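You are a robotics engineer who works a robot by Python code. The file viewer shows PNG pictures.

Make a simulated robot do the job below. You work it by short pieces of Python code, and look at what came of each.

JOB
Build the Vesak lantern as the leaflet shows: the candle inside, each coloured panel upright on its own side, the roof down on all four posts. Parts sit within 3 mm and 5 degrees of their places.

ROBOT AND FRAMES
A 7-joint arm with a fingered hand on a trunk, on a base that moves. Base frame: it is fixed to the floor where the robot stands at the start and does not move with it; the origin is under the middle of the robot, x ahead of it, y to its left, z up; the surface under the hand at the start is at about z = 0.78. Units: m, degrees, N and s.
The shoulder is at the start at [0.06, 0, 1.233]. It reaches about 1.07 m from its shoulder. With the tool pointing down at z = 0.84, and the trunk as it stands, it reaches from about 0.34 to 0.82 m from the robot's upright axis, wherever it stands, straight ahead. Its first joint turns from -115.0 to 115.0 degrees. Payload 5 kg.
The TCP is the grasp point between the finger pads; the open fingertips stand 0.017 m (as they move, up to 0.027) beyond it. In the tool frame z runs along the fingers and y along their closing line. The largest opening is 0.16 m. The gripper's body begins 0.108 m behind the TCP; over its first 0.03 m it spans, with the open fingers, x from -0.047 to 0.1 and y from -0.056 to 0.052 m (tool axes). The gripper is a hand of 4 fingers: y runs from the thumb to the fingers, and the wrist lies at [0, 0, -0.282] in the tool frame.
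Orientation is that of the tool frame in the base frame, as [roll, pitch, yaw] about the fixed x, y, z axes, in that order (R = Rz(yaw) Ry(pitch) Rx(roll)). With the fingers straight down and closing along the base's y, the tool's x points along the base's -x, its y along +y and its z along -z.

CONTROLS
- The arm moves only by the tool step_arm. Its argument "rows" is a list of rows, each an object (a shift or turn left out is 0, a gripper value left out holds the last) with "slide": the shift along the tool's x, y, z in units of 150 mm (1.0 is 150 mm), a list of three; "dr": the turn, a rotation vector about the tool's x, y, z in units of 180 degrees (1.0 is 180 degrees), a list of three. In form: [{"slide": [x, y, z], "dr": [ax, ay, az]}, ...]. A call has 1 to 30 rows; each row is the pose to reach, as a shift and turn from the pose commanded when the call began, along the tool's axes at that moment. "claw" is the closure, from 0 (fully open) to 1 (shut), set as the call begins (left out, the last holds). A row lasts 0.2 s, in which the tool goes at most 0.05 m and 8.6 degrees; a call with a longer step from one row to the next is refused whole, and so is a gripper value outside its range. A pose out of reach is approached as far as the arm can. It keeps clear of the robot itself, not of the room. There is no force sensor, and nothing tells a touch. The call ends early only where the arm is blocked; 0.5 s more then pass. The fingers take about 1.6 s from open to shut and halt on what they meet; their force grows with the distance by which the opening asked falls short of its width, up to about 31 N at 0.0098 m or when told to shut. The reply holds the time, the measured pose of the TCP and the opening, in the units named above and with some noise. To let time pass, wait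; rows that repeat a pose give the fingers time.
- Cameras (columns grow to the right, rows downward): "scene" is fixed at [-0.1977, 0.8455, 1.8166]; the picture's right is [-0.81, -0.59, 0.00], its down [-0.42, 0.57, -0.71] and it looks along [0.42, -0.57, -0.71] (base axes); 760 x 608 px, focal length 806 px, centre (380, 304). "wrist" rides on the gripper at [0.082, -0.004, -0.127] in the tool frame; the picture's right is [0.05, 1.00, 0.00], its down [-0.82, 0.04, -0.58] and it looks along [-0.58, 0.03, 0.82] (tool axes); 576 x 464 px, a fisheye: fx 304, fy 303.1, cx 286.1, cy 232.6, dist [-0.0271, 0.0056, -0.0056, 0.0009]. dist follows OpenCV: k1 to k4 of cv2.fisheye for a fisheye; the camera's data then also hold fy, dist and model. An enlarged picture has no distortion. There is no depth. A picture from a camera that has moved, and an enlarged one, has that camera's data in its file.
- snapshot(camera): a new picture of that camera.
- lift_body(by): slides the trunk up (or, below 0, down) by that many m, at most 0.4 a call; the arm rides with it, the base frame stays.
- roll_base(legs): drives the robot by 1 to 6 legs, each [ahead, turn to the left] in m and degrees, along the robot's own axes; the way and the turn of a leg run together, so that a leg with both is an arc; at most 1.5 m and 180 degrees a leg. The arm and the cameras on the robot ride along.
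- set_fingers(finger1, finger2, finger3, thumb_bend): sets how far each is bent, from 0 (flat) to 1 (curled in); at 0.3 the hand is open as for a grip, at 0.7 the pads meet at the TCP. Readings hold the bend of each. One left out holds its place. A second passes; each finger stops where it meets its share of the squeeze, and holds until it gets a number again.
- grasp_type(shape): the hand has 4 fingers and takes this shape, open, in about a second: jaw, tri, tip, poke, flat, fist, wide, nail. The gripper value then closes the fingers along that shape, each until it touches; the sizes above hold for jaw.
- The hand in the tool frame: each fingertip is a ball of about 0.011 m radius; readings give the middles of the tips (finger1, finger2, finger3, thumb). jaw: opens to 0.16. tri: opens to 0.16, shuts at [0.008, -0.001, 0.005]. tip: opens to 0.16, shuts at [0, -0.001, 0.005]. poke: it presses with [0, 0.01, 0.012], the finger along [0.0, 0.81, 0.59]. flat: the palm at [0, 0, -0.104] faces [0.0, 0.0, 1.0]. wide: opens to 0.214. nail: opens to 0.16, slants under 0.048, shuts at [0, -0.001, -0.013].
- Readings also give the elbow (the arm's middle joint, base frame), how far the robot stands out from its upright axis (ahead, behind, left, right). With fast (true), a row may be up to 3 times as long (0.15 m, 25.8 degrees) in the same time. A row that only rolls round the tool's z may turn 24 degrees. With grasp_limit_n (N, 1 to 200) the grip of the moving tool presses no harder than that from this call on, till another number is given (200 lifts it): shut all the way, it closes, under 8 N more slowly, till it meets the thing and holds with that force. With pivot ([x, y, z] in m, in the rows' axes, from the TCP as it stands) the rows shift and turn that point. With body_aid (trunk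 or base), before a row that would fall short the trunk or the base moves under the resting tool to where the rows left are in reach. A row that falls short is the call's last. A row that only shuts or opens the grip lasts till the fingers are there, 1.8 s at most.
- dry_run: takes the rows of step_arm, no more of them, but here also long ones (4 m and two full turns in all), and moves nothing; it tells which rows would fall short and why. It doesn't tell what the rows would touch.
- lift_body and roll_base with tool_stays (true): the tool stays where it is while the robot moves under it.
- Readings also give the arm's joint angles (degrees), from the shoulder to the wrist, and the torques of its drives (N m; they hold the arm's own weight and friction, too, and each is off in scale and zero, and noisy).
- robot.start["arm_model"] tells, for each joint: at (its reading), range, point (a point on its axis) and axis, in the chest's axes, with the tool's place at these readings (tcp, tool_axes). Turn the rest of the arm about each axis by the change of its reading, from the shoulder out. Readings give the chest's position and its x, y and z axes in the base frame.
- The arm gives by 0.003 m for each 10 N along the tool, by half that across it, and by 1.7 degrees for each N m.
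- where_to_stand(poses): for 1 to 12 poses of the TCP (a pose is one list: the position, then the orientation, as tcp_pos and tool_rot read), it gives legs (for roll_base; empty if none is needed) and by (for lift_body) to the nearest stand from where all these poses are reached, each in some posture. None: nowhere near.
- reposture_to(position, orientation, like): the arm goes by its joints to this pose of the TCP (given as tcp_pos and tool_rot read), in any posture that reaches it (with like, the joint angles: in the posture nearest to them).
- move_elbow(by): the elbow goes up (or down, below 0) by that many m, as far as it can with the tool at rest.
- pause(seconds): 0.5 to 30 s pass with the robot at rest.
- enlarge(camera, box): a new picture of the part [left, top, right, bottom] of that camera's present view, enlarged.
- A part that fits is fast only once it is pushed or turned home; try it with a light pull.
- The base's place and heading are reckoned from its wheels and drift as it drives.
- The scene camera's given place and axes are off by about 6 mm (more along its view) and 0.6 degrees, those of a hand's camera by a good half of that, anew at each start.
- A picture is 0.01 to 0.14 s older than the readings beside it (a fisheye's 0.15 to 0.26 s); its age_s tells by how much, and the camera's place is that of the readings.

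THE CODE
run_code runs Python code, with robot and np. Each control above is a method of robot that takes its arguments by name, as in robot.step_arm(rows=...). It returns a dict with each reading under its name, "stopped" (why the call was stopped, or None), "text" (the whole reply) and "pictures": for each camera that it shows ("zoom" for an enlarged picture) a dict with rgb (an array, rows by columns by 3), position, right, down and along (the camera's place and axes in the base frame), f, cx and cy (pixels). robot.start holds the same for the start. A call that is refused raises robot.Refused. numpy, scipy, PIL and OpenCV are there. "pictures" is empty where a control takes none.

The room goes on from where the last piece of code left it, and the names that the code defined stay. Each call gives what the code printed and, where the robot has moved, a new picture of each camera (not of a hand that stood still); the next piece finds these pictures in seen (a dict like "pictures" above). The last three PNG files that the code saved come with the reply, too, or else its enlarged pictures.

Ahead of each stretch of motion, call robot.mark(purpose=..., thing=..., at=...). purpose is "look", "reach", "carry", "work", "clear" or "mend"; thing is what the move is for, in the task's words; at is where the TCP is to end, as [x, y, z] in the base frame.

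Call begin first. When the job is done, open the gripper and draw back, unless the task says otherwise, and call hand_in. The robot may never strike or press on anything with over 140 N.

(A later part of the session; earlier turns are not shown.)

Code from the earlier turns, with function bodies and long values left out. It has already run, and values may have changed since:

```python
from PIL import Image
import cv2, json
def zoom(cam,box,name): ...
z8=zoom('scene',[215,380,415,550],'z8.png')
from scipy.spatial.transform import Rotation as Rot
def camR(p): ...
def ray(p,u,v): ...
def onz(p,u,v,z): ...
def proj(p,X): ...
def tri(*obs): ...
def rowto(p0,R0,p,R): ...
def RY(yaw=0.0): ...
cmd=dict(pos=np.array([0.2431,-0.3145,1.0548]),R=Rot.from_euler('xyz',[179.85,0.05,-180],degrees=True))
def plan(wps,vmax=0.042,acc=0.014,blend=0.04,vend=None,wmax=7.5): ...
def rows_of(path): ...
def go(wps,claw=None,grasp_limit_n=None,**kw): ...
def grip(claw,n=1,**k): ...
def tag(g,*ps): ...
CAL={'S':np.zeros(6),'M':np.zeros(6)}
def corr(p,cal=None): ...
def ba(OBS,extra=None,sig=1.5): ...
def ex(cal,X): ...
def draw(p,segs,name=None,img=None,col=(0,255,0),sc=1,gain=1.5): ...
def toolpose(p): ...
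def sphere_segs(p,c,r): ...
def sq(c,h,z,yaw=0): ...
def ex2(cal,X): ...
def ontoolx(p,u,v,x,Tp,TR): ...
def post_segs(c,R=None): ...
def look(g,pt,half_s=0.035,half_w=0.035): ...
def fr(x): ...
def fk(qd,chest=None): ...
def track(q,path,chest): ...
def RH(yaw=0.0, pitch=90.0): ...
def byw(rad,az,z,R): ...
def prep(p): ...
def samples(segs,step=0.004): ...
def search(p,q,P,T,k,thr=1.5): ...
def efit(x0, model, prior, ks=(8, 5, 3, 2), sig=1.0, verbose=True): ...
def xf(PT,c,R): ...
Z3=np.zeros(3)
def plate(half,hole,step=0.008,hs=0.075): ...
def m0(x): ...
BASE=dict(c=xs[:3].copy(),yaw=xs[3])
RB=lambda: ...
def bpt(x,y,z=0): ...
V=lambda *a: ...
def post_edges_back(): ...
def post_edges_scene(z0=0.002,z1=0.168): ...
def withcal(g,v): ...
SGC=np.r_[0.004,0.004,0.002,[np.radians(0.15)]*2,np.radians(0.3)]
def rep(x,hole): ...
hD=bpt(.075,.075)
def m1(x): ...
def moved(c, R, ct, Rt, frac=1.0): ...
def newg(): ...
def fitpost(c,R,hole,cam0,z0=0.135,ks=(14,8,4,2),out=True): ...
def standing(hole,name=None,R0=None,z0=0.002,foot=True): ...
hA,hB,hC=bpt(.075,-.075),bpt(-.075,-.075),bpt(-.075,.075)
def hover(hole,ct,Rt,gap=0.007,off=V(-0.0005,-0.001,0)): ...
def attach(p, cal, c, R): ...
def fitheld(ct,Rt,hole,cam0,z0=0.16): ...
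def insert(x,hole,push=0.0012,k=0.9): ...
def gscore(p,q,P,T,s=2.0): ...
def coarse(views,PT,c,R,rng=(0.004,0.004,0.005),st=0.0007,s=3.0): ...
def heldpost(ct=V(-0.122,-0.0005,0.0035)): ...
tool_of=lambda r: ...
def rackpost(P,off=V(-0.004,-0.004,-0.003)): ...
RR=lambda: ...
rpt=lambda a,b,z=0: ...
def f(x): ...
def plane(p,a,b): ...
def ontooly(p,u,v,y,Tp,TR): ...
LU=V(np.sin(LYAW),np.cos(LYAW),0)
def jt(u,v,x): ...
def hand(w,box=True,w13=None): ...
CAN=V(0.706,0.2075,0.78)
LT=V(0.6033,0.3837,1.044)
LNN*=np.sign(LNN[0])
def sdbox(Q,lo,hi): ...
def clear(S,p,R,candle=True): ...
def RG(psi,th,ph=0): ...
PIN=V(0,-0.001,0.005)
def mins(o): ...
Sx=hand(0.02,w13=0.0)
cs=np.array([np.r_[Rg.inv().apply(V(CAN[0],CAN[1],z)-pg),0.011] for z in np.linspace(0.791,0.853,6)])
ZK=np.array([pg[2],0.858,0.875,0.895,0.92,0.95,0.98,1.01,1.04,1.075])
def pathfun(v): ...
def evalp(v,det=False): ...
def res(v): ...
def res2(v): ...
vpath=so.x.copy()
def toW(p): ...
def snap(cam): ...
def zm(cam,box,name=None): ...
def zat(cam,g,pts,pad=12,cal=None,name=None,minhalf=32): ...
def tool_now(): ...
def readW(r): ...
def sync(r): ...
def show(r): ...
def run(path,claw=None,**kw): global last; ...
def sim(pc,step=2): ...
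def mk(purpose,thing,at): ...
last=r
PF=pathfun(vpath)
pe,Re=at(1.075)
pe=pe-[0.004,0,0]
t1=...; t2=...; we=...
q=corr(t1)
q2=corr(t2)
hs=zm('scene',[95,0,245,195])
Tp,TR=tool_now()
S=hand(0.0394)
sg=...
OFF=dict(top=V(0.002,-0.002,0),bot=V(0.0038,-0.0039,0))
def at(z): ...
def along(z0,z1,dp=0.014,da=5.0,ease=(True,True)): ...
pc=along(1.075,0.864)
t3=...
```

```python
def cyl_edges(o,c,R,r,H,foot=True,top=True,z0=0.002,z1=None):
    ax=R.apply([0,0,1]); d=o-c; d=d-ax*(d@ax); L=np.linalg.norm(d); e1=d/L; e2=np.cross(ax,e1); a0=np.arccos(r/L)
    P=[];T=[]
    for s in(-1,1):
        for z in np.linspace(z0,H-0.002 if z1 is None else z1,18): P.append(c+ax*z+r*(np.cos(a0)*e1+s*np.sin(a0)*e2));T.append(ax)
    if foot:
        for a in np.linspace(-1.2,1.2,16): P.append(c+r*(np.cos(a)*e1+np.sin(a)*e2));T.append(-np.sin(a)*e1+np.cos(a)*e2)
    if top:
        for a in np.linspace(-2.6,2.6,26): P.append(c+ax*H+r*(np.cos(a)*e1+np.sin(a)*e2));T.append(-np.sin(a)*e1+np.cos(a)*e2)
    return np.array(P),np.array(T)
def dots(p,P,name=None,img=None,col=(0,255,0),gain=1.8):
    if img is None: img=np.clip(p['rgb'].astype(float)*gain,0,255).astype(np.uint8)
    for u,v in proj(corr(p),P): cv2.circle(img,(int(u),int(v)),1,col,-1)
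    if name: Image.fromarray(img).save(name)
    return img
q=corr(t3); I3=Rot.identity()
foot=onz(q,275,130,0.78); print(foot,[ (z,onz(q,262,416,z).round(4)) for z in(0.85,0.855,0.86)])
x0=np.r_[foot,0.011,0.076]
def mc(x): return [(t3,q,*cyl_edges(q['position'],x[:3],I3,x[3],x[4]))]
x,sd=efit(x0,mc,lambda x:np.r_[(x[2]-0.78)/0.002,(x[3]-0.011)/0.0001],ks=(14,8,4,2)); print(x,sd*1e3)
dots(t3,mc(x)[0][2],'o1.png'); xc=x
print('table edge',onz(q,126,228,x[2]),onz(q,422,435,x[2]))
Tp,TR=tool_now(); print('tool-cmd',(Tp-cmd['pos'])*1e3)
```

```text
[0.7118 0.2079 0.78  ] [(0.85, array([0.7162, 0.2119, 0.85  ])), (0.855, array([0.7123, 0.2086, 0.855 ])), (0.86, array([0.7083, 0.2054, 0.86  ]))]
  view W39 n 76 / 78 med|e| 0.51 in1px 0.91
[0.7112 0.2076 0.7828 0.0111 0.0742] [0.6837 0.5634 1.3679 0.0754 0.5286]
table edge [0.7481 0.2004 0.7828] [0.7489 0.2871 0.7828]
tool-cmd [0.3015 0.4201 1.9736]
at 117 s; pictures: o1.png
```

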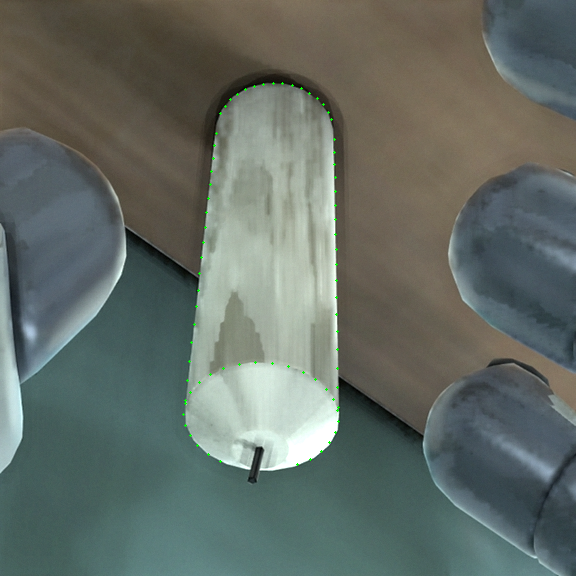

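```python
OFF['bot']=V(0.0053,0.0003,-0.0005)
pc=along(0.864,ZK[0],dp=0.010,da=4)
r=run(pc)
def fitcandle(c0,R0=None,free=False,name='o1.png',ks=(14,8,4,2),g=None):
    g=g or newg(); R0=R0 or I3
    t=zat('wrist',g,[c0,c0+R0.apply([0,0,0.09])],25); q=corr(t)
    x0=np.r_[c0,R0.as_rotvec()]
    def mc(x): return [(t,q,*cyl_edges(q['position'],x[:3],Rot.from_rotvec(x[3:]),0.0111,0.0745))]
    x,sd=efit(x0,mc,lambda x:np.r_[(x[:3]-x0[:3])/0.004,(x[3:5]-x0[3:5])/(0.03 if free else 0.003),x[5]/0.001],ks=ks)
    Tp,TR=tool_now(); R=Rot.from_rotvec(x[3:]); ct=TR.inv().apply(x[:3]-Tp); ax=TR.inv().apply(R.apply([0,0,1]))
    s=(PIN-ct)@ax; print('candle foot',x[:3],'tilt',np.degrees(x[3:5]).round(1),'axis-pinch in tool mm',((ct+ax*s-PIN)*1e3).round(1),'grip height',round(s,4),'sd',(sd*1e3).round(1))
    im=dots(t,mc(x)[0][2]); sg=[]
    for i in(1,3): sg+=sphere_segs(t,Tp+TR.apply(last['fingertips'][i]),0.011 if i==1 else 0.0125)
    draw(t,sg,name,img=im,col=(255,0,0))
    return x,ct,TR.inv()*R
x,ct,Rt=fitcandle(xc[:3]); print(r['joint torques'])
```

```text
t 118.7 tcpW [0.7097 0.2088 0.8479] -cmd mm [-0.   0.5  2.6] deg [0.05 0.13 0.27] w 0.0394 q [2.8, 66.9, 32.2, 76.3, -59.5, 40.2, -75.3]
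  view W40 n 44 / 78 med|e| 0.55 in1px 0.68
candle foot [0.7087 0.2052 0.7862] tilt [ 0.3 -0. ] axis-pinch in tool mm [ 4.1 -1.5 -1.1] grip height 0.0556 sd [0.2 0.1 0.3 1.3 2.3 1. ]
[0.19, -26.12, 8.69, -9.81, -0.14, -0.39, 0.03]
at 119 s; pictures: scene, wrist, o1.png
```

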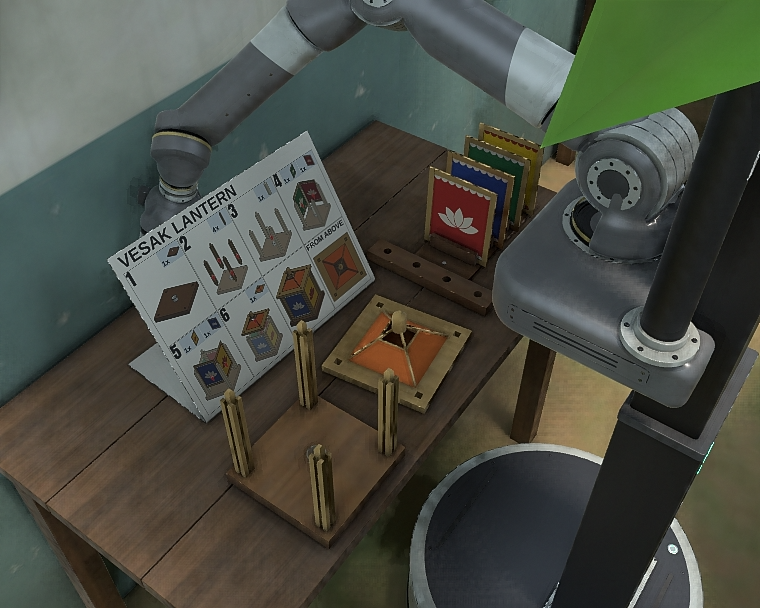

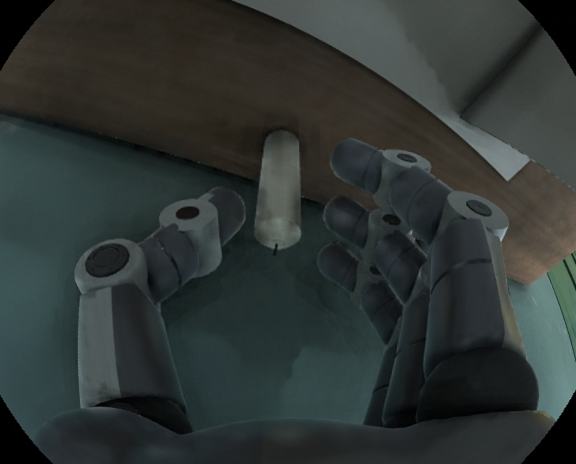

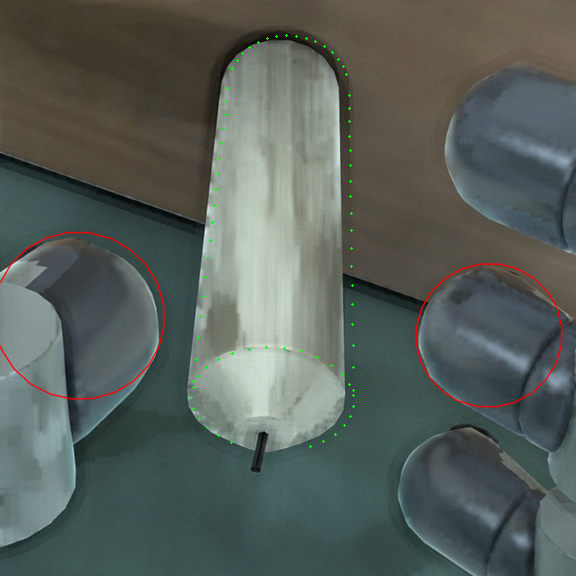

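```python
t=zat('wrist',newg(),[xc[:3],xc[:3]+[0,0,0.09]],25); q=corr(t)
f0=onz(q,279.5,93,0.7828); print(f0,onz(q,267,400,0.7828+0.0745))
x,ct,Rt=fitcandle(f0,ks=(6,4,2))
```

```text
[0.7119 0.2046 0.7828] [0.7123 0.2053 0.8573]
  view W42 n 76 / 78 med|e| 0.14 in1px 0.96
candle foot [0.7115 0.2045 0.7837] tilt [-0.3 -0.1] axis-pinch in tool mm [ 1.6 -2.6 -0.4] grip height 0.0581 sd [0.1 0.1 0.2 1.  1.6 1. ]
at 119 s; pictures: o1.png
```

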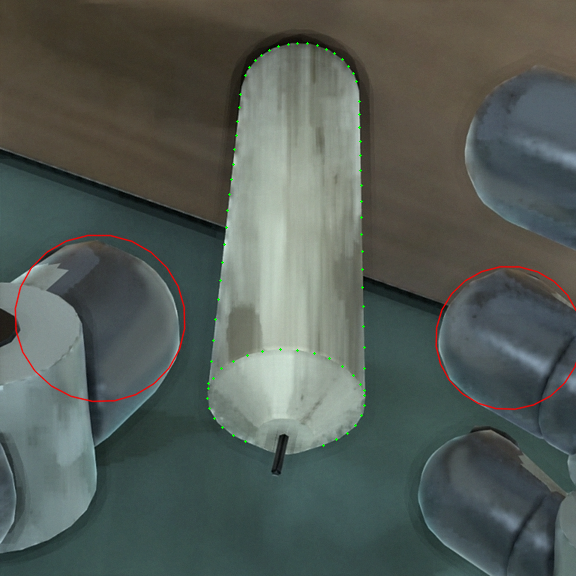

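```python
dlt=cmd['R'].apply([0.0012,-0.0029,0]); dlt[2]=-0.0005
p=cmd['pos']+dlt; OFF['bot']=OFF['bot']+dlt
r=run([(p,cmd['R'])]*2)
r=grip(1.0,n=2,grasp_limit_n=6); print(r['fingertips'],r['bend'])
x,ct,Rt=fitcandle(x[:3],free=True,ks=(8,4,2))
```

```text
t 119.1 tcpW [0.7096 0.2047 0.8466] -cmd mm [-0.1 -0.4  1.8] deg [ 0.05  0.13 -0.23] w 0.0394 q [3.0, 66.7, 32.0, 76.6, -59.4, 40.0, -74.9]
t 120.8 tcpW [0.7096 0.2049 0.8468] -cmd mm [-0.  -0.2  2. ] deg [ 0.05  0.13 -0.23] w 0.013 q [3.0, 66.7, 32.0, 76.6, -59.4, 40.0, -74.9]
[[0.0298, 0.0083, 0.0074], [0.0, 0.0192, 0.0071], [-0.0299, 0.013, 0.007], [-0.0002, -0.0237, 0.0044]] [0.71, 0.65, 0.69, 0.64]
  view W43 n 67 / 78 med|e| 0.2 in1px 0.96
candle foot [0.7107 0.206  0.7836] tilt [1.4 0.9] axis-pinch in tool mm [ 0.2 -0.6 -0. ] grip height 0.058 sd [0.1 0.1 0.2 1.2 1.8 1. ]
at 121 s; pictures: scene, wrist, o1.png
```

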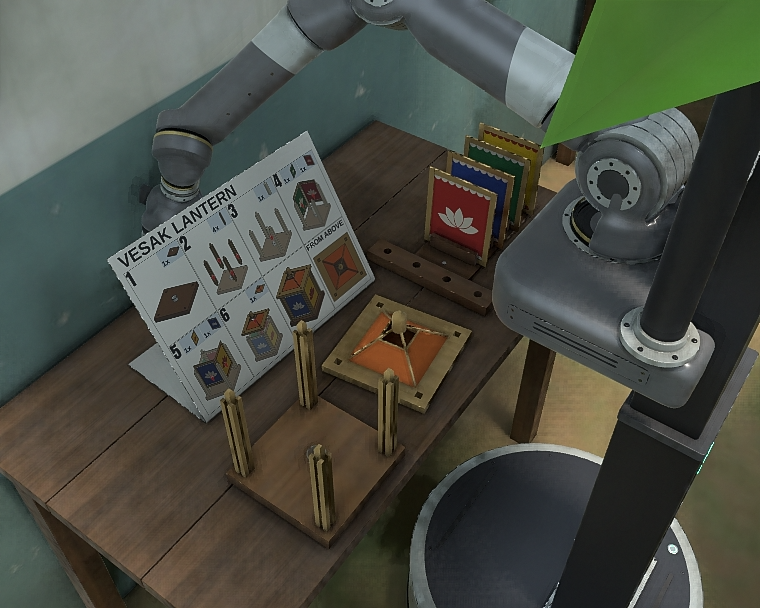

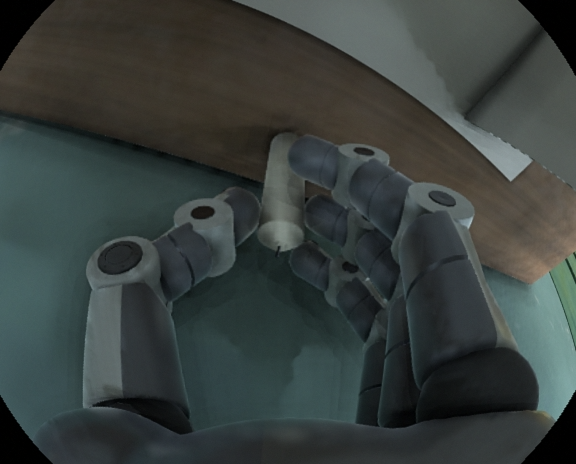

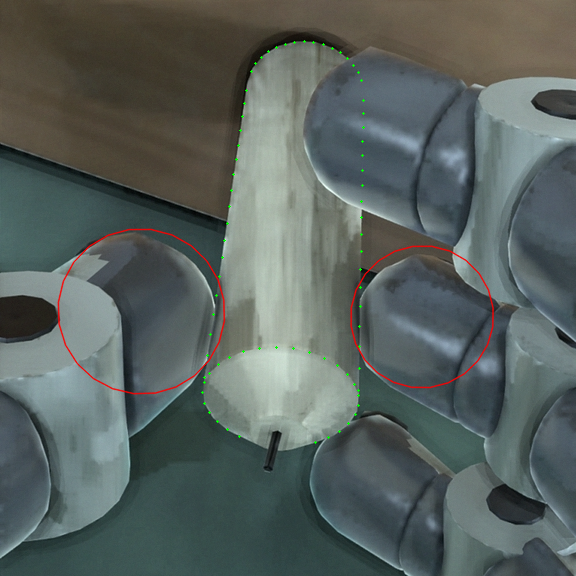

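```python
mk('carry','candle',[0.259,0.353,0.866])
pc=along(ZK[0],0.856,dp=0.007,da=3.5)
r=run(pc); print(r['fingertips'],r['joint torques'])
Tp,TR=tool_now()
x,ct,Rt=fitcandle(Tp+TR.apply(ct),TR*Rt,free=True,ks=(12,8,4,2)); print(ct,np.degrees(Rt.as_rotvec()),Rt.apply([0,0,1]))
```

```text
t 122.3 tcpW [0.6923 0.1944 0.8566] -cmd mm [ 0.8 -0.   1.2] deg [-0.14  0.03  0.04] w 0.0129 q [6.0, 66.8, 35.8, 76.0, -58.6, 47.8, -92.0]
[[0.0294, 0.0043, 0.0053], [-0.0003, 0.0197, 0.0068], [-0.0309, 0.0078, 0.0055], [-0.0001, -0.022, 0.0025]] [-0.59, -24.91, 9.73, -10.29, -0.01, -0.17, 0.05]
  view W44 n 60 / 78 med|e| 0.18 in1px 0.87
candle foot [0.6903 0.1899 0.7936] tilt [-3.7  2.6] axis-pinch in tool mm [ 0.2  0.5 -0. ] grip height 0.0576 sd [0.1 0.1 0.2 1.5 1.9 1. ]
[ 0.0145 -0.0023  0.0608] [  44.4738 -160.4414   -8.1365] [-0.2473  0.0313 -0.9684]
at 122 s; pictures: scene, wrist, o1.png
```

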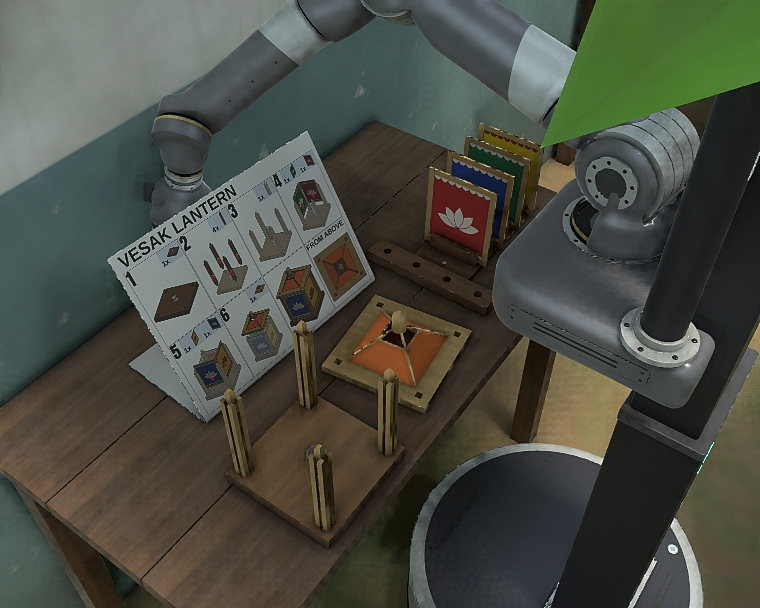

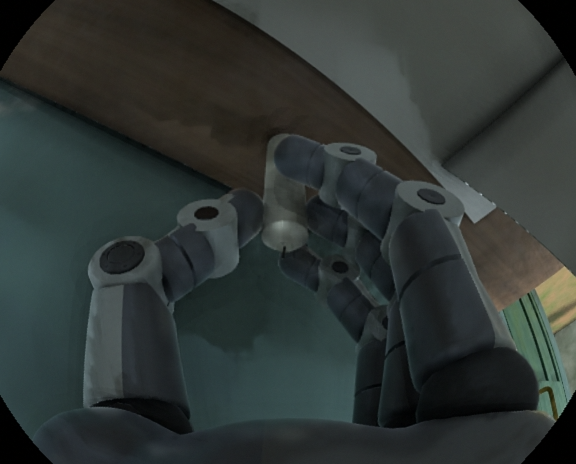

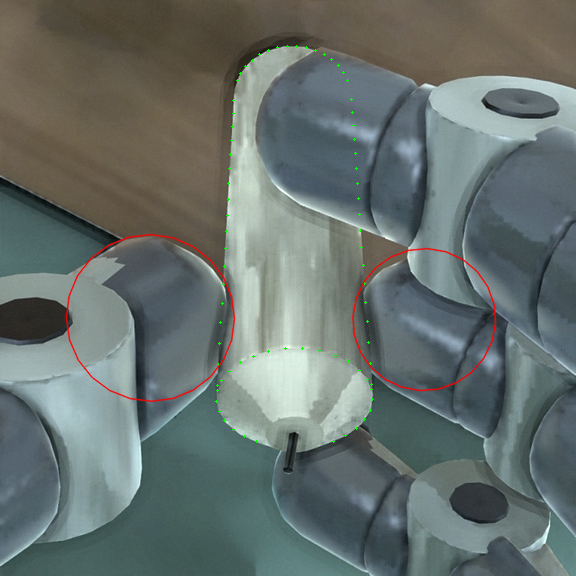

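```python
cup=BASE['c']+[0,0,0]
def upright(Rt,psi):
    R=RG(psi,14.3); a=R.apply(Rt.apply([0,0,1])); v=np.cross(a,[0,0,1]); return Rot.from_rotvec(v/np.linalg.norm(v)*np.arccos(a[2]))*R
Rl=upright(Rt,0.77)
def postclear(S,p,R):
    C=p+R.apply(S[:,:3]); o=[]
    for h in(hA,hB,hC,hD):
        Q=RB().inv().apply(C-h); o.append(min((sdbox(Q,V(-.01,-.01,0),V(.01,.01,.17))-S[:,3]).min(),(sdbox(Q,V(-.005,-.005,0),V(.005,.005,.188))-S[:,3]).min()))
    return np.array(o)
pl=cup-Rl.apply(ct); print(pl)
for w in(0.02,0.04): print(w,np.min([postclear(hand(w,w13=w-0.02),pl+[0,0,dz],Rl) for dz in np.arange(0,0.2,0.005)],0)*1e3)
pc=along(0.856,1.02,dp=0.016,da=5.5,ease=(True,False))
sv=dict(cmd); cmd['pos'],cmd['R']=pc[-1]
p2=plan([(at(1.075)[0],at(1.04)[1]),([0.665,0.18,1.15],RG(12,5)),([0.5,0.26,1.15],RG(5,12)),([pl[0],pl[1],1.11],Rl),([pl[0],pl[1],1.03],Rl)],blend=[0.02,0.045,0.08,0.05],acc=0.012)
cmd.update(sv)
Sc=np.r_[Sx,cs]; print({k:min(mins(clear(Sc,p-OFF['top'],R,False))[k] for p,R in pc+p2[1:]) for k in('wall','board')},len(pc),len(p2))
if sim(pc+p2[1:],5):
    r=run(pc+p2[1:]); print(r['fingertips'])
    Tp,TR=tool_now()
    x,ct,Rt=fitcandle(Tp+TR.apply(ct),TR*Rt,free=True,ks=(12,8,4,2)); print(ct,Rt.apply([0,0,1]))
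```

```text
[0.2584 0.3536 0.8641]
0.02 [51.3823  6.3377 15.3811 39.1351]
0.04 [51.3823  6.3377 11.6334 35.9416]
{'wall': 11.8, 'board': 10.5} 19 19
[0.688 0.192 0.858] [  7.  67.  36.  76. -59.  50. -95.] 0.0 elbow [ 0.38 -0.02  1.36] wrist [0.65 0.17 1.14]
[0.667 0.169 0.884] [   4.   67.   37.   69.  -62.   70. -129.] 0.0 elbow [ 0.38 -0.01  1.36] wrist [0.67 0.18 1.17]
[0.671 0.161 0.934] [   8.   61.   39.   73.  -59.   70. -124.] 0.0 elbow [ 0.37 -0.02  1.39] wrist [0.67 0.16 1.22]
[0.678 0.167 0.973] [  7.  57.  37.  74. -55.  68. -98.] 0.0 elbow [ 0.36 -0.02  1.42] wrist [0.67 0.16 1.25]
[0.674 0.177 1.072] [  6.  48.  37.  72. -52.  77. -91.] 0.0 elbow [ 0.33 -0.01  1.47] wrist [0.66 0.17 1.35]
[0.543 0.239 1.149] [  8.  25.  44.  99. -44.  65. -69.] 0.0 elbow [ 0.21 -0.    1.57] wrist [0.49 0.23 1.43]
[0.356 0.316 1.126] [ -0.   9.  52. 123. -38.  52. -39.] 0.0 elbow [0.1  0.03 1.61] wrist [0.29 0.31 1.4 ]
[0.258 0.354 1.036] [-19.  18.  49. 132. -56.  43.  -0.] 0.0 elbow [0.14 0.07 1.59] wrist [0.19 0.34 1.31]
[0.258 0.354 1.03 ] [-19.  18.  48. 132. -58.  43.   2.] 0.0001 elbow [0.15 0.08 1.59] wrist [0.19 0.34 1.3 ]
37 every row is in reach
t 130.6 tcpW [0.259  0.3545 1.0326] -cmd mm [0.6 0.9 2.6] deg [-0.05  0.32  0.32] w 0.0114 q [-19.5, 18.4, 48.2, 131.8, -56.9, 42.5, 0.4]
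[[0.0294, 0.0043, 0.0053], [0.0002, 0.0188, 0.0071], [-0.0306, 0.0066, 0.0048], [-0.0007, -0.0218, 0.0048]]
  view W45 n 65 / 78 med|e| 0.26 in1px 0.89
candle foot [0.261  0.3536 0.9693] tilt [1.7 0.2] axis-pinch in tool mm [ 0.   0.2 -0. ] grip height 0.0578 sd [0.2 0.1 0.2 1.1 2.  1. ]
[ 0.0142 -0.0008  0.061 ] [-0.2458 -0.0012 -0.9693]
at 131 s; pictures: scene, wrist, o1.png
```

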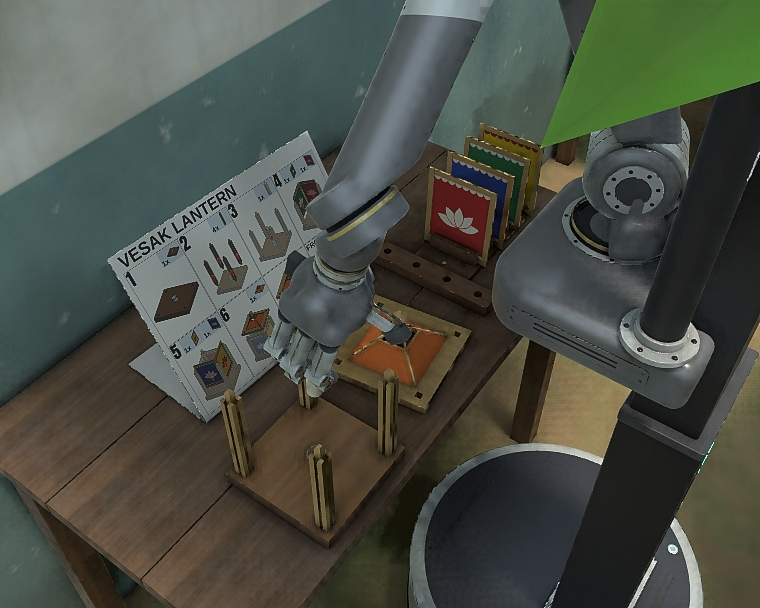

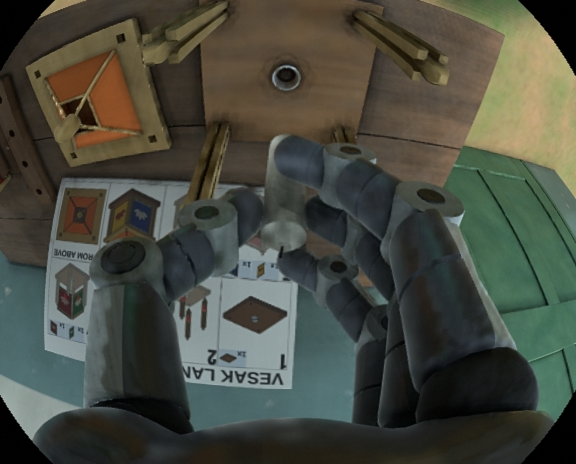

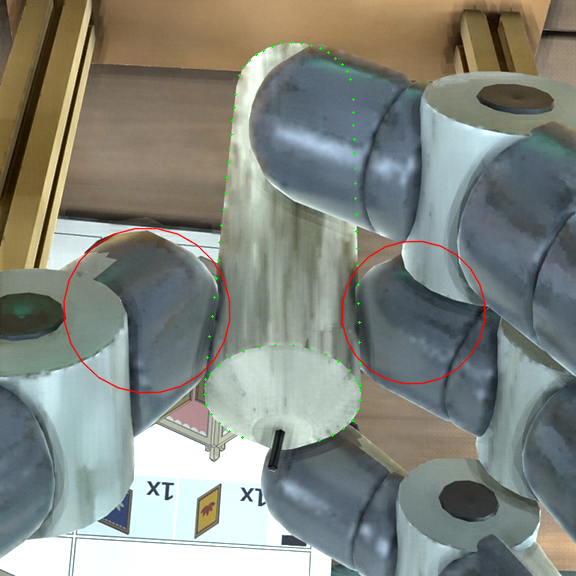

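```python
def circ(c,r,n=36,a0=0,a1=2*np.pi):
    a=np.linspace(a0,a1,n,endpoint=False); return c+np.c_[r*np.cos(a),r*np.sin(a),0*a],np.c_[-np.sin(a),np.cos(a),0*a]
OUT=samples(sq(Z3,0.095,0),0.005)
# cup size from the first fixed-camera picture
x0=V(0.0155,0.0135,0.8188)
xq,_=efit(x0,lambda x:[(p,corr(p),*circ(np.r_[BASE['c'][:2],x[2]],x[k])) for p in(z8,) for k in(0,1)],lambda x:(x-x0)/0.002,ks=(4,2)); print('cup',xq); CUP=xq
def regbase(cam0=np.zeros(6),ks=(16,10,5,2),name='o2.png',cupok=True):
    g=newg(); cal=withcal(g,cam0)
    A=zat('wrist',g,[bpt(a,b) for a in(-.095,.095) for b in(-.095,.095)],5,cal); B=zat('wrist',g,[BASE['c']+[0,0,0.017]],25,cal)
    Pb=xf(OUT,BASE['c'],RB()); Pc=circ(np.r_[BASE['c'][:2],CUP[2]],CUP[0])
    pr=lambda x:(x-cam0)/SGC
    x,_=efit(cam0,lambda x:[(A,corr(A,withcal(g,x)),*Pb)],pr,ks=ks[:2],verbose=False)
    x,_=efit(x,lambda x:[(A,corr(A,withcal(g,x)),*Pb)]+([(B,corr(B,withcal(g,x)),*Pc)] if cupok else []),pr,ks=ks[2:])
    CAL[g]=x; print('cam corr mm',(x[:3]*1e3).round(1),np.degrees(x[3:]).round(2))
    Image.fromarray(np.hstack([dots(A,Pb[0],gain=1.3),dots(B,Pc[0],gain=1.3)])).save(name)
    return x,A
cc,A=regbase()
cw,Rw=attach(A,CAL,x[:3],Rot.from_rotvec(x[3:])); print('candle foot - cup',(cw-BASE['c'])*1e3,np.degrees(Rw.as_rotvec()))
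Rl=upright(Rt,0.77); pl=cup-Rl.apply(ct)
for w in(0.02,0.04): print(w,np.min([postclear(hand(w,w13=w-0.02),pl+[0,0,dz],Rl) for dz in np.arange(0,0.2,0.005)],0)*1e3)
```

```text
view S n 36 / 36 med|e| 0.07 in1px 1.0
  view S n 36 / 36 med|e| 0.08 in1px 1.0
cup [0.0148 0.0148 0.8188]
  view W46 n 116 / 152 med|e| 0.14 in1px 0.89
  view W46 n 20 / 36 med|e| 0.88 in1px 0.55
cam corr mm [-2.7 -1.4 -2.2] [-0.07  0.01  0.4 ]
candle foot - cup [ -1.2836  -0.5037 165.3497] [1.6336 0.1978 0.3991]
0.02 [53.1642 10.1507 12.2504 38.3311]
0.04 [53.1642 10.1507 10.5692 35.4   ]
at 131 s; pictures: o2.png
```

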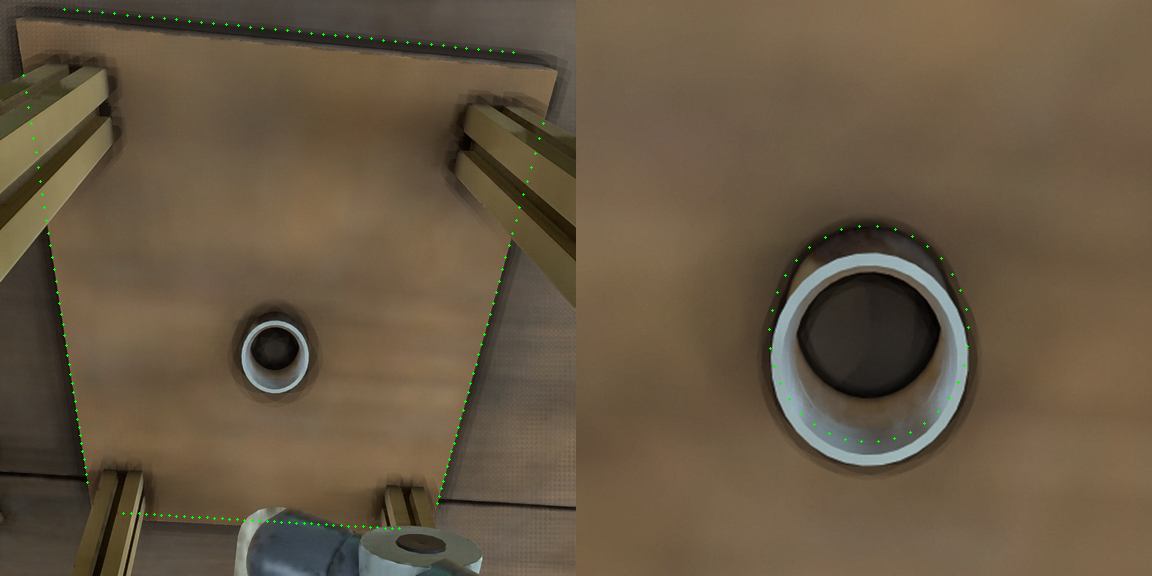

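```python
cc,A=regbase(V(-0.0062,-0.0014,-0.002,0,0,0.006),ks=(5,4,3,2))
cw,Rw=attach(A,CAL,x[:3],Rot.from_rotvec(x[3:])); print('candle foot - cup',(cw-BASE['c'])*1e3,np.degrees(Rw.as_rotvec()))
k1=zat('scene',None,[cw,cw+[0,0,0.08]],30); dots(k1,cyl_edges(corr(k1)['position'],cw,Rw,0.0111,0.0745)[0],'o1.png',gain=1.3)
```

```text
view W47 n 126 / 152 med|e| 0.44 in1px 0.96
  view W47 n 19 / 36 med|e| 0.83 in1px 0.58
cam corr mm [-4.2 -1.9 -2.8] [0.02 0.18 0.36]
candle foot - cup [ -3.2903  -0.8553 164.4453] [1.7249 0.3688 0.3602]
at 131 s; pictures: o2.png, o1.png
```

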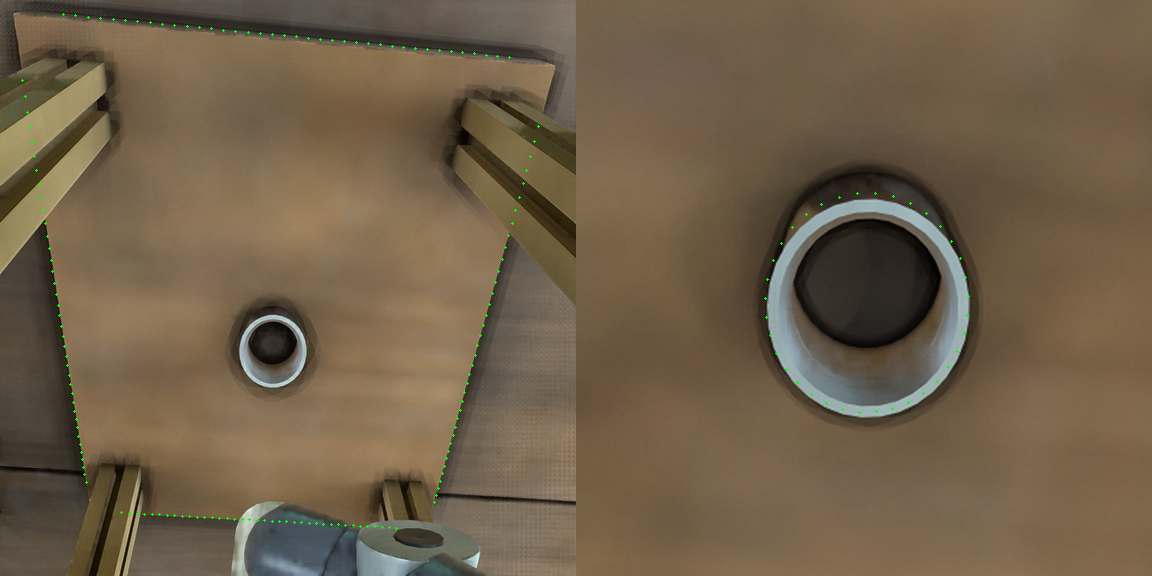

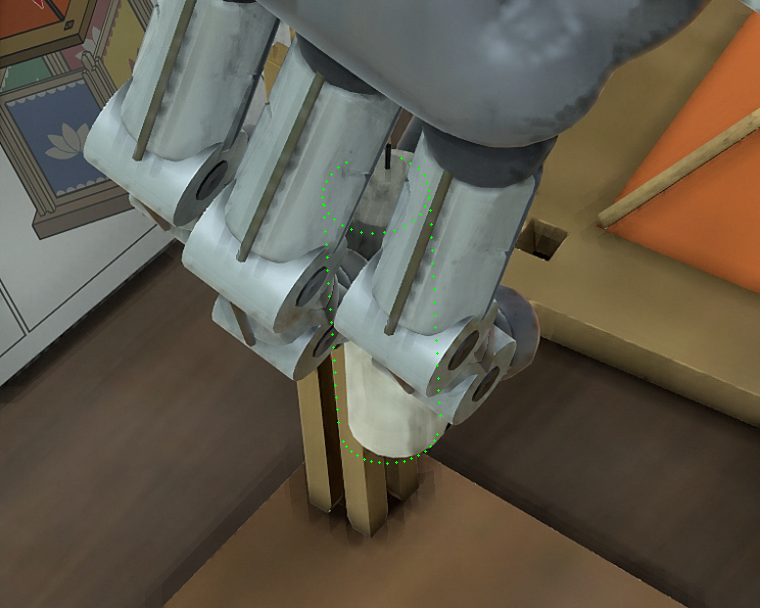

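```python
cw2=cw+V(-0.0012,-0.0008,0)
tg=BASE['c']+[0,0,0.017+0.007]
Rw_t=Rot.from_rotvec([0,0,np.radians(0.36)])
p,Rn=moved(cw2,Rw,tg,Rw_t)
print(p,np.degrees((Rn*RG(0.77,14.2).inv()).as_rotvec()))
r=go([([p[0],p[1],1.0],Rn),(p,)],blend=0.015,vmax=0.03,acc=0.01,vend=(0.01,0.01)); print(r['fingertips'],r['joint torques'])
Tp,TR=tool_now()
x,ct,Rt=fitcandle(Tp+TR.apply(ct),TR*Rt,free=True,ks=(8,4,2))
g=newg(); u1=zat('wrist',g,[BASE['c']+[0.004,0.002,0.017],x[:3]],22,name='o2.png'); u2=zat('scene',g,[BASE['c'],BASE['c']+[0,0,0.06]],25,name='o3.png')
```

```text
[0.2625 0.3572 0.8895] [ 0.0702 -0.4741  0.0056]
t 132.5 tcpW [0.2632 0.3577 0.8917] -cmd mm [0.7 0.5 2.2] deg [-0.16  0.17 -0.06] w 0.0114 q [-37.1, 38.9, 29.6, 129.9, -88.0, 35.8, 33.7]
[[0.0294, 0.0043, 0.0053], [0.0002, 0.0188, 0.0071], [-0.0306, 0.0066, 0.0048], [-0.0007, -0.0218, 0.0048]] [0.5, -16.65, 4.71, -6.64, -0.18, 0.05, 0.09]
  view W48 n 63 / 78 med|e| 0.25 in1px 0.94
candle foot [0.2642 0.3558 0.8279] tilt [ 0.1 -0.2] axis-pinch in tool mm [ 0.1  0.2 -0. ] grip height 0.0576 sd [0.1 0.1 0.2 1.1 1.9 1. ]
at 132 s; pictures: scene, wrist, o1.png, o2.png, o3.png
```

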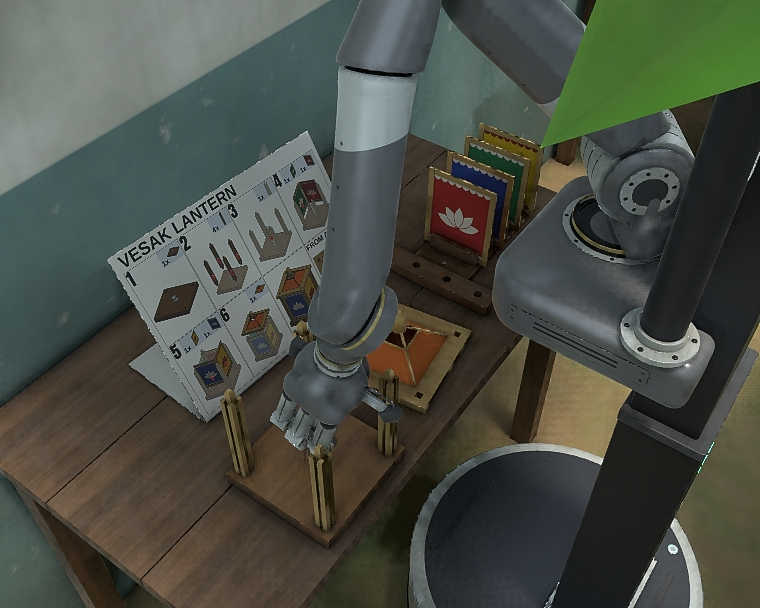

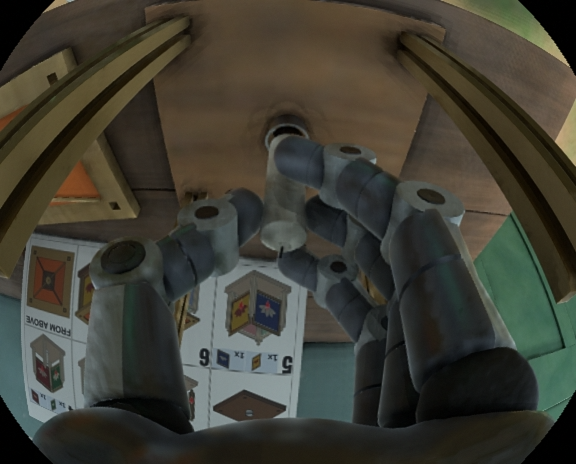

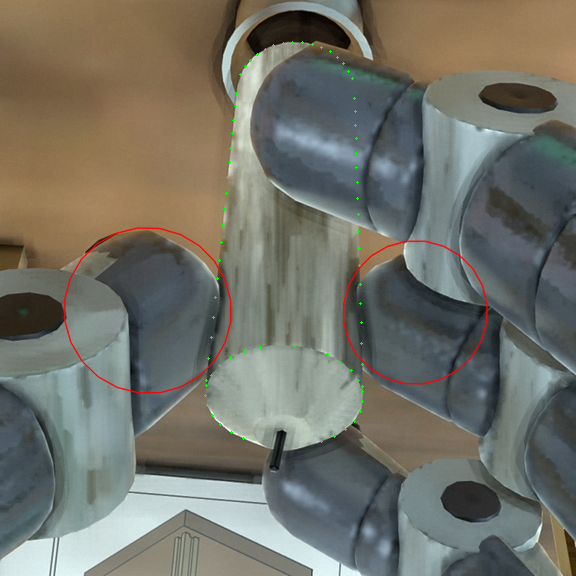

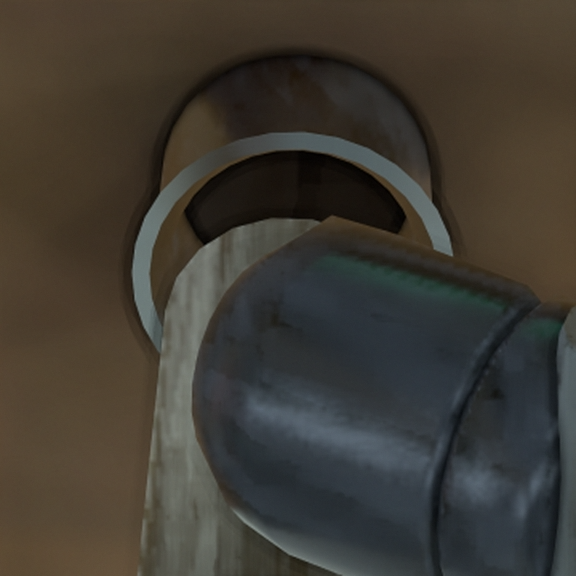

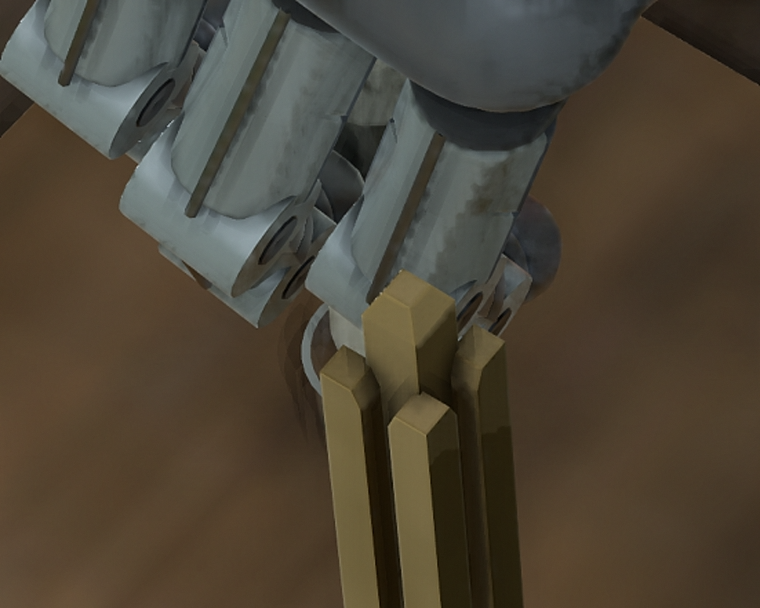

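```python
q=corr(u1)
c0=onz(q,293.5,272,0.8213); print(c0)
def mr(y): 
    a=circ(y[:3],0.0148,30,np.radians(95),np.radians(290)); b=circ(y[:3],0.0131,26,np.radians(105),np.radians(275)); return [(u1,q,np.r_[a[0],b[0]],np.r_[a[1],b[1]])]
y,sd=efit(c0,mr,lambda y:V((y[2]-0.8213)/0.001),ks=(8,5,3,2)); print('rim',y,sd*1e3,'rim-foot mm',(y-x[:3])*1e3)
im=dots(u1,mr(y)[0][2]); dots(u1,cyl_edges(q['position'],x[:3],Rot.from_rotvec(x[3:]),0.0111,0.0745)[0],'o1.png',img=im,col=(255,0,0))
cs_=x[:3]+(np.r_[BASE['c'][:2],CUP[2]]-y); dots(u2,cyl_edges(corr(u2)['position'],cs_,I3,0.0111,0.0745)[0],'o2.png',gain=1.3);
```

```text
[0.2624 0.3559 0.8213]
  view W49 n 26 / 56 med|e| 0.75 in1px 0.73
rim [0.2618 0.3563 0.8216] [0.2869 0.0327 0.5422] rim-foot mm [-2.4468  0.5164 -6.2531]
at 132 s; pictures: o1.png, o2.png
```

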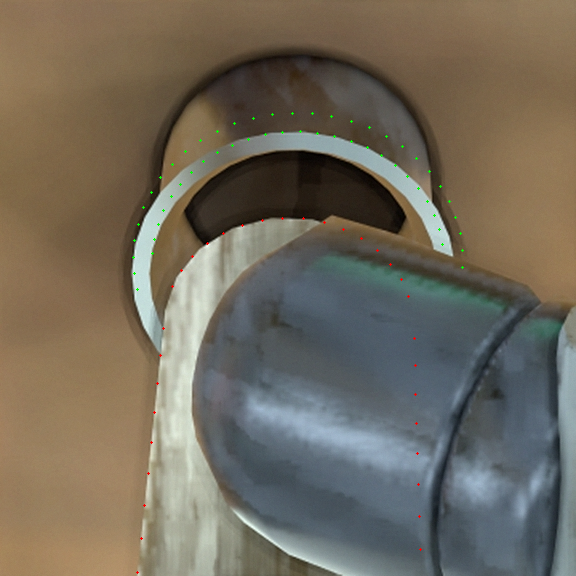

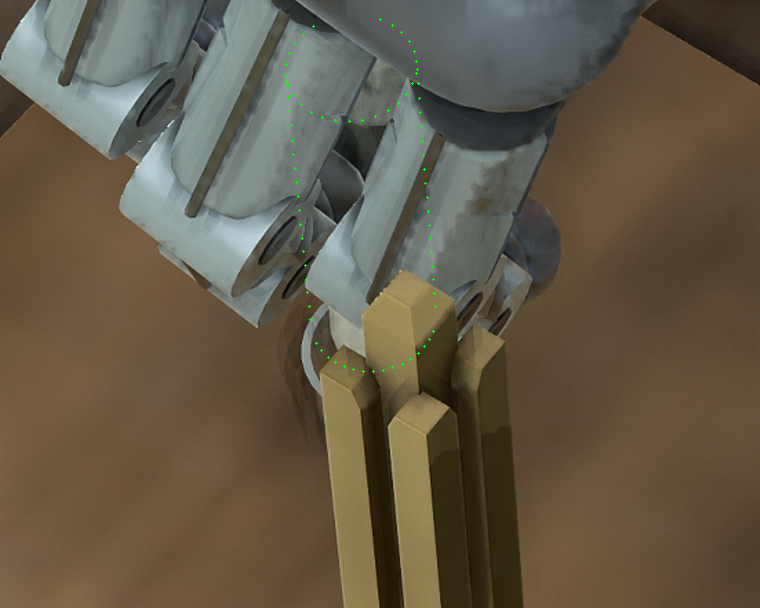

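```python
y,sd=efit(y+[0.0017,-0.0003,0],mr,lambda y:V((y[2]-0.8213)/0.003),ks=(4,3,2)); print('rim',y,sd*1e3,'rim-foot mm',(y-x[:3])*1e3)
im=dots(u1,mr(y)[0][2]); dots(u1,cyl_edges(q['position'],x[:3],Rot.from_rotvec(x[3:]),0.0111,0.0745)[0],'o1.png',img=im,col=(255,0,0))
u3=zm('scene',[296,432,326,462]); rimc=np.r_[BASE['c'][:2],CUP[2]]
im=dots(u3,circ(rimc,0.0148,60)[0],gain=1.5); dots(u3,cyl_edges(corr(u3)['position'],rimc+[0,0,0.006],I3,0.011,0.03)[0],'o2.png',img=im,col=(255,0,0)); print(u3['f'])
```

```text
view W49 n 55 / 56 med|e| 0.41 in1px 0.91
rim [0.2646 0.3561 0.8196] [0.2131 0.0201 0.3958] rim-foot mm [ 0.4262  0.2676 -8.2845]
12890.2
at 132 s; pictures: o1.png, o2.png
```

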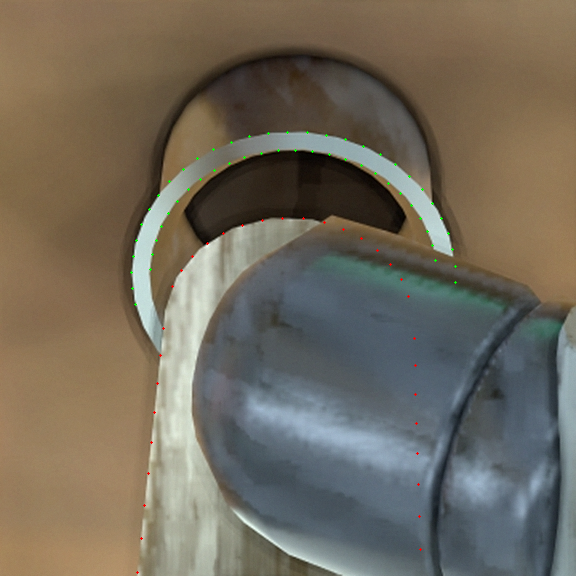

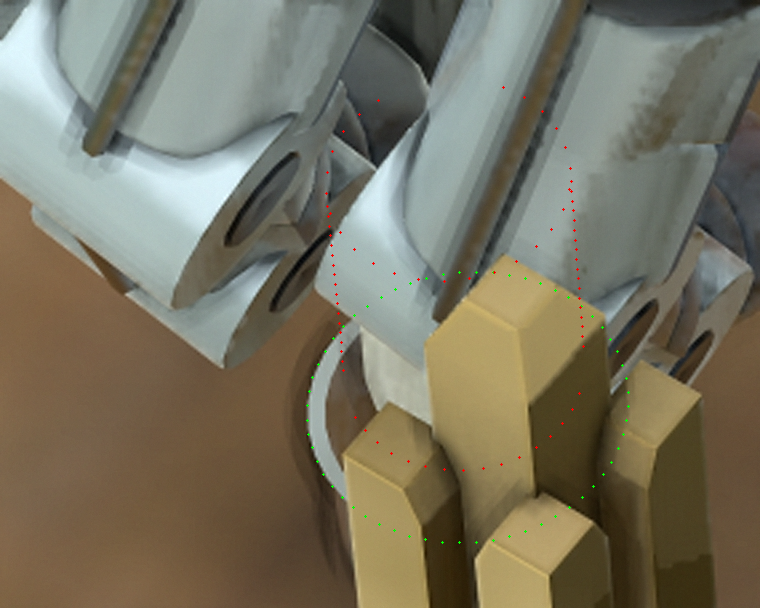

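```python
p=cmd['pos']+[0.0015,0.0004,0]; ct0=ct.copy(); t0=last['joint torques']
r=run([(p-[0,0,d],cmd['R']) for d in(0.002,0.006,0.010,0.014,0.018,0.022,0.0245)]); print(r['fingertips'],t0,r['joint torques'])
Tp,TR=tool_now()
g=newg(); u1=zat('wrist',g,[BASE['c']+[0.004,0.002,0.0],BASE['c']+[0.004,0.002,0.085]],22); q=corr(u1)
cw=Tp+TR.apply(ct); print(cw)
dots(u1,cyl_edges(q['position'],cw,TR*Rt,0.0111,0.0745)[0],'o1.png',col=(255,0,0))
u3=zm('scene',[286,422,336,472],'o2.png')
```

```text
t 134.2 tcpW [0.2642 0.3581 0.8671] -cmd mm [0.2 0.6 2.1] deg [-0.16  0.17 -0.06] w 0.0112 q [-38.9, 42.3, 27.1, 128.8, -93.1, 34.8, 39.0]
[[0.0294, 0.0043, 0.0053], [0.0002, 0.0188, 0.0071], [-0.0306, 0.0066, 0.0048], [-0.0007, -0.0218, 0.0048]] [0.5, -16.65, 4.71, -6.64, -0.18, 0.05, 0.09] [-0.36, -16.36, 4.49, -5.84, -0.2, 0.01, 0.09]
[0.2657 0.3564 0.8047]
at 134 s; pictures: scene, wrist, o1.png, o2.png
```

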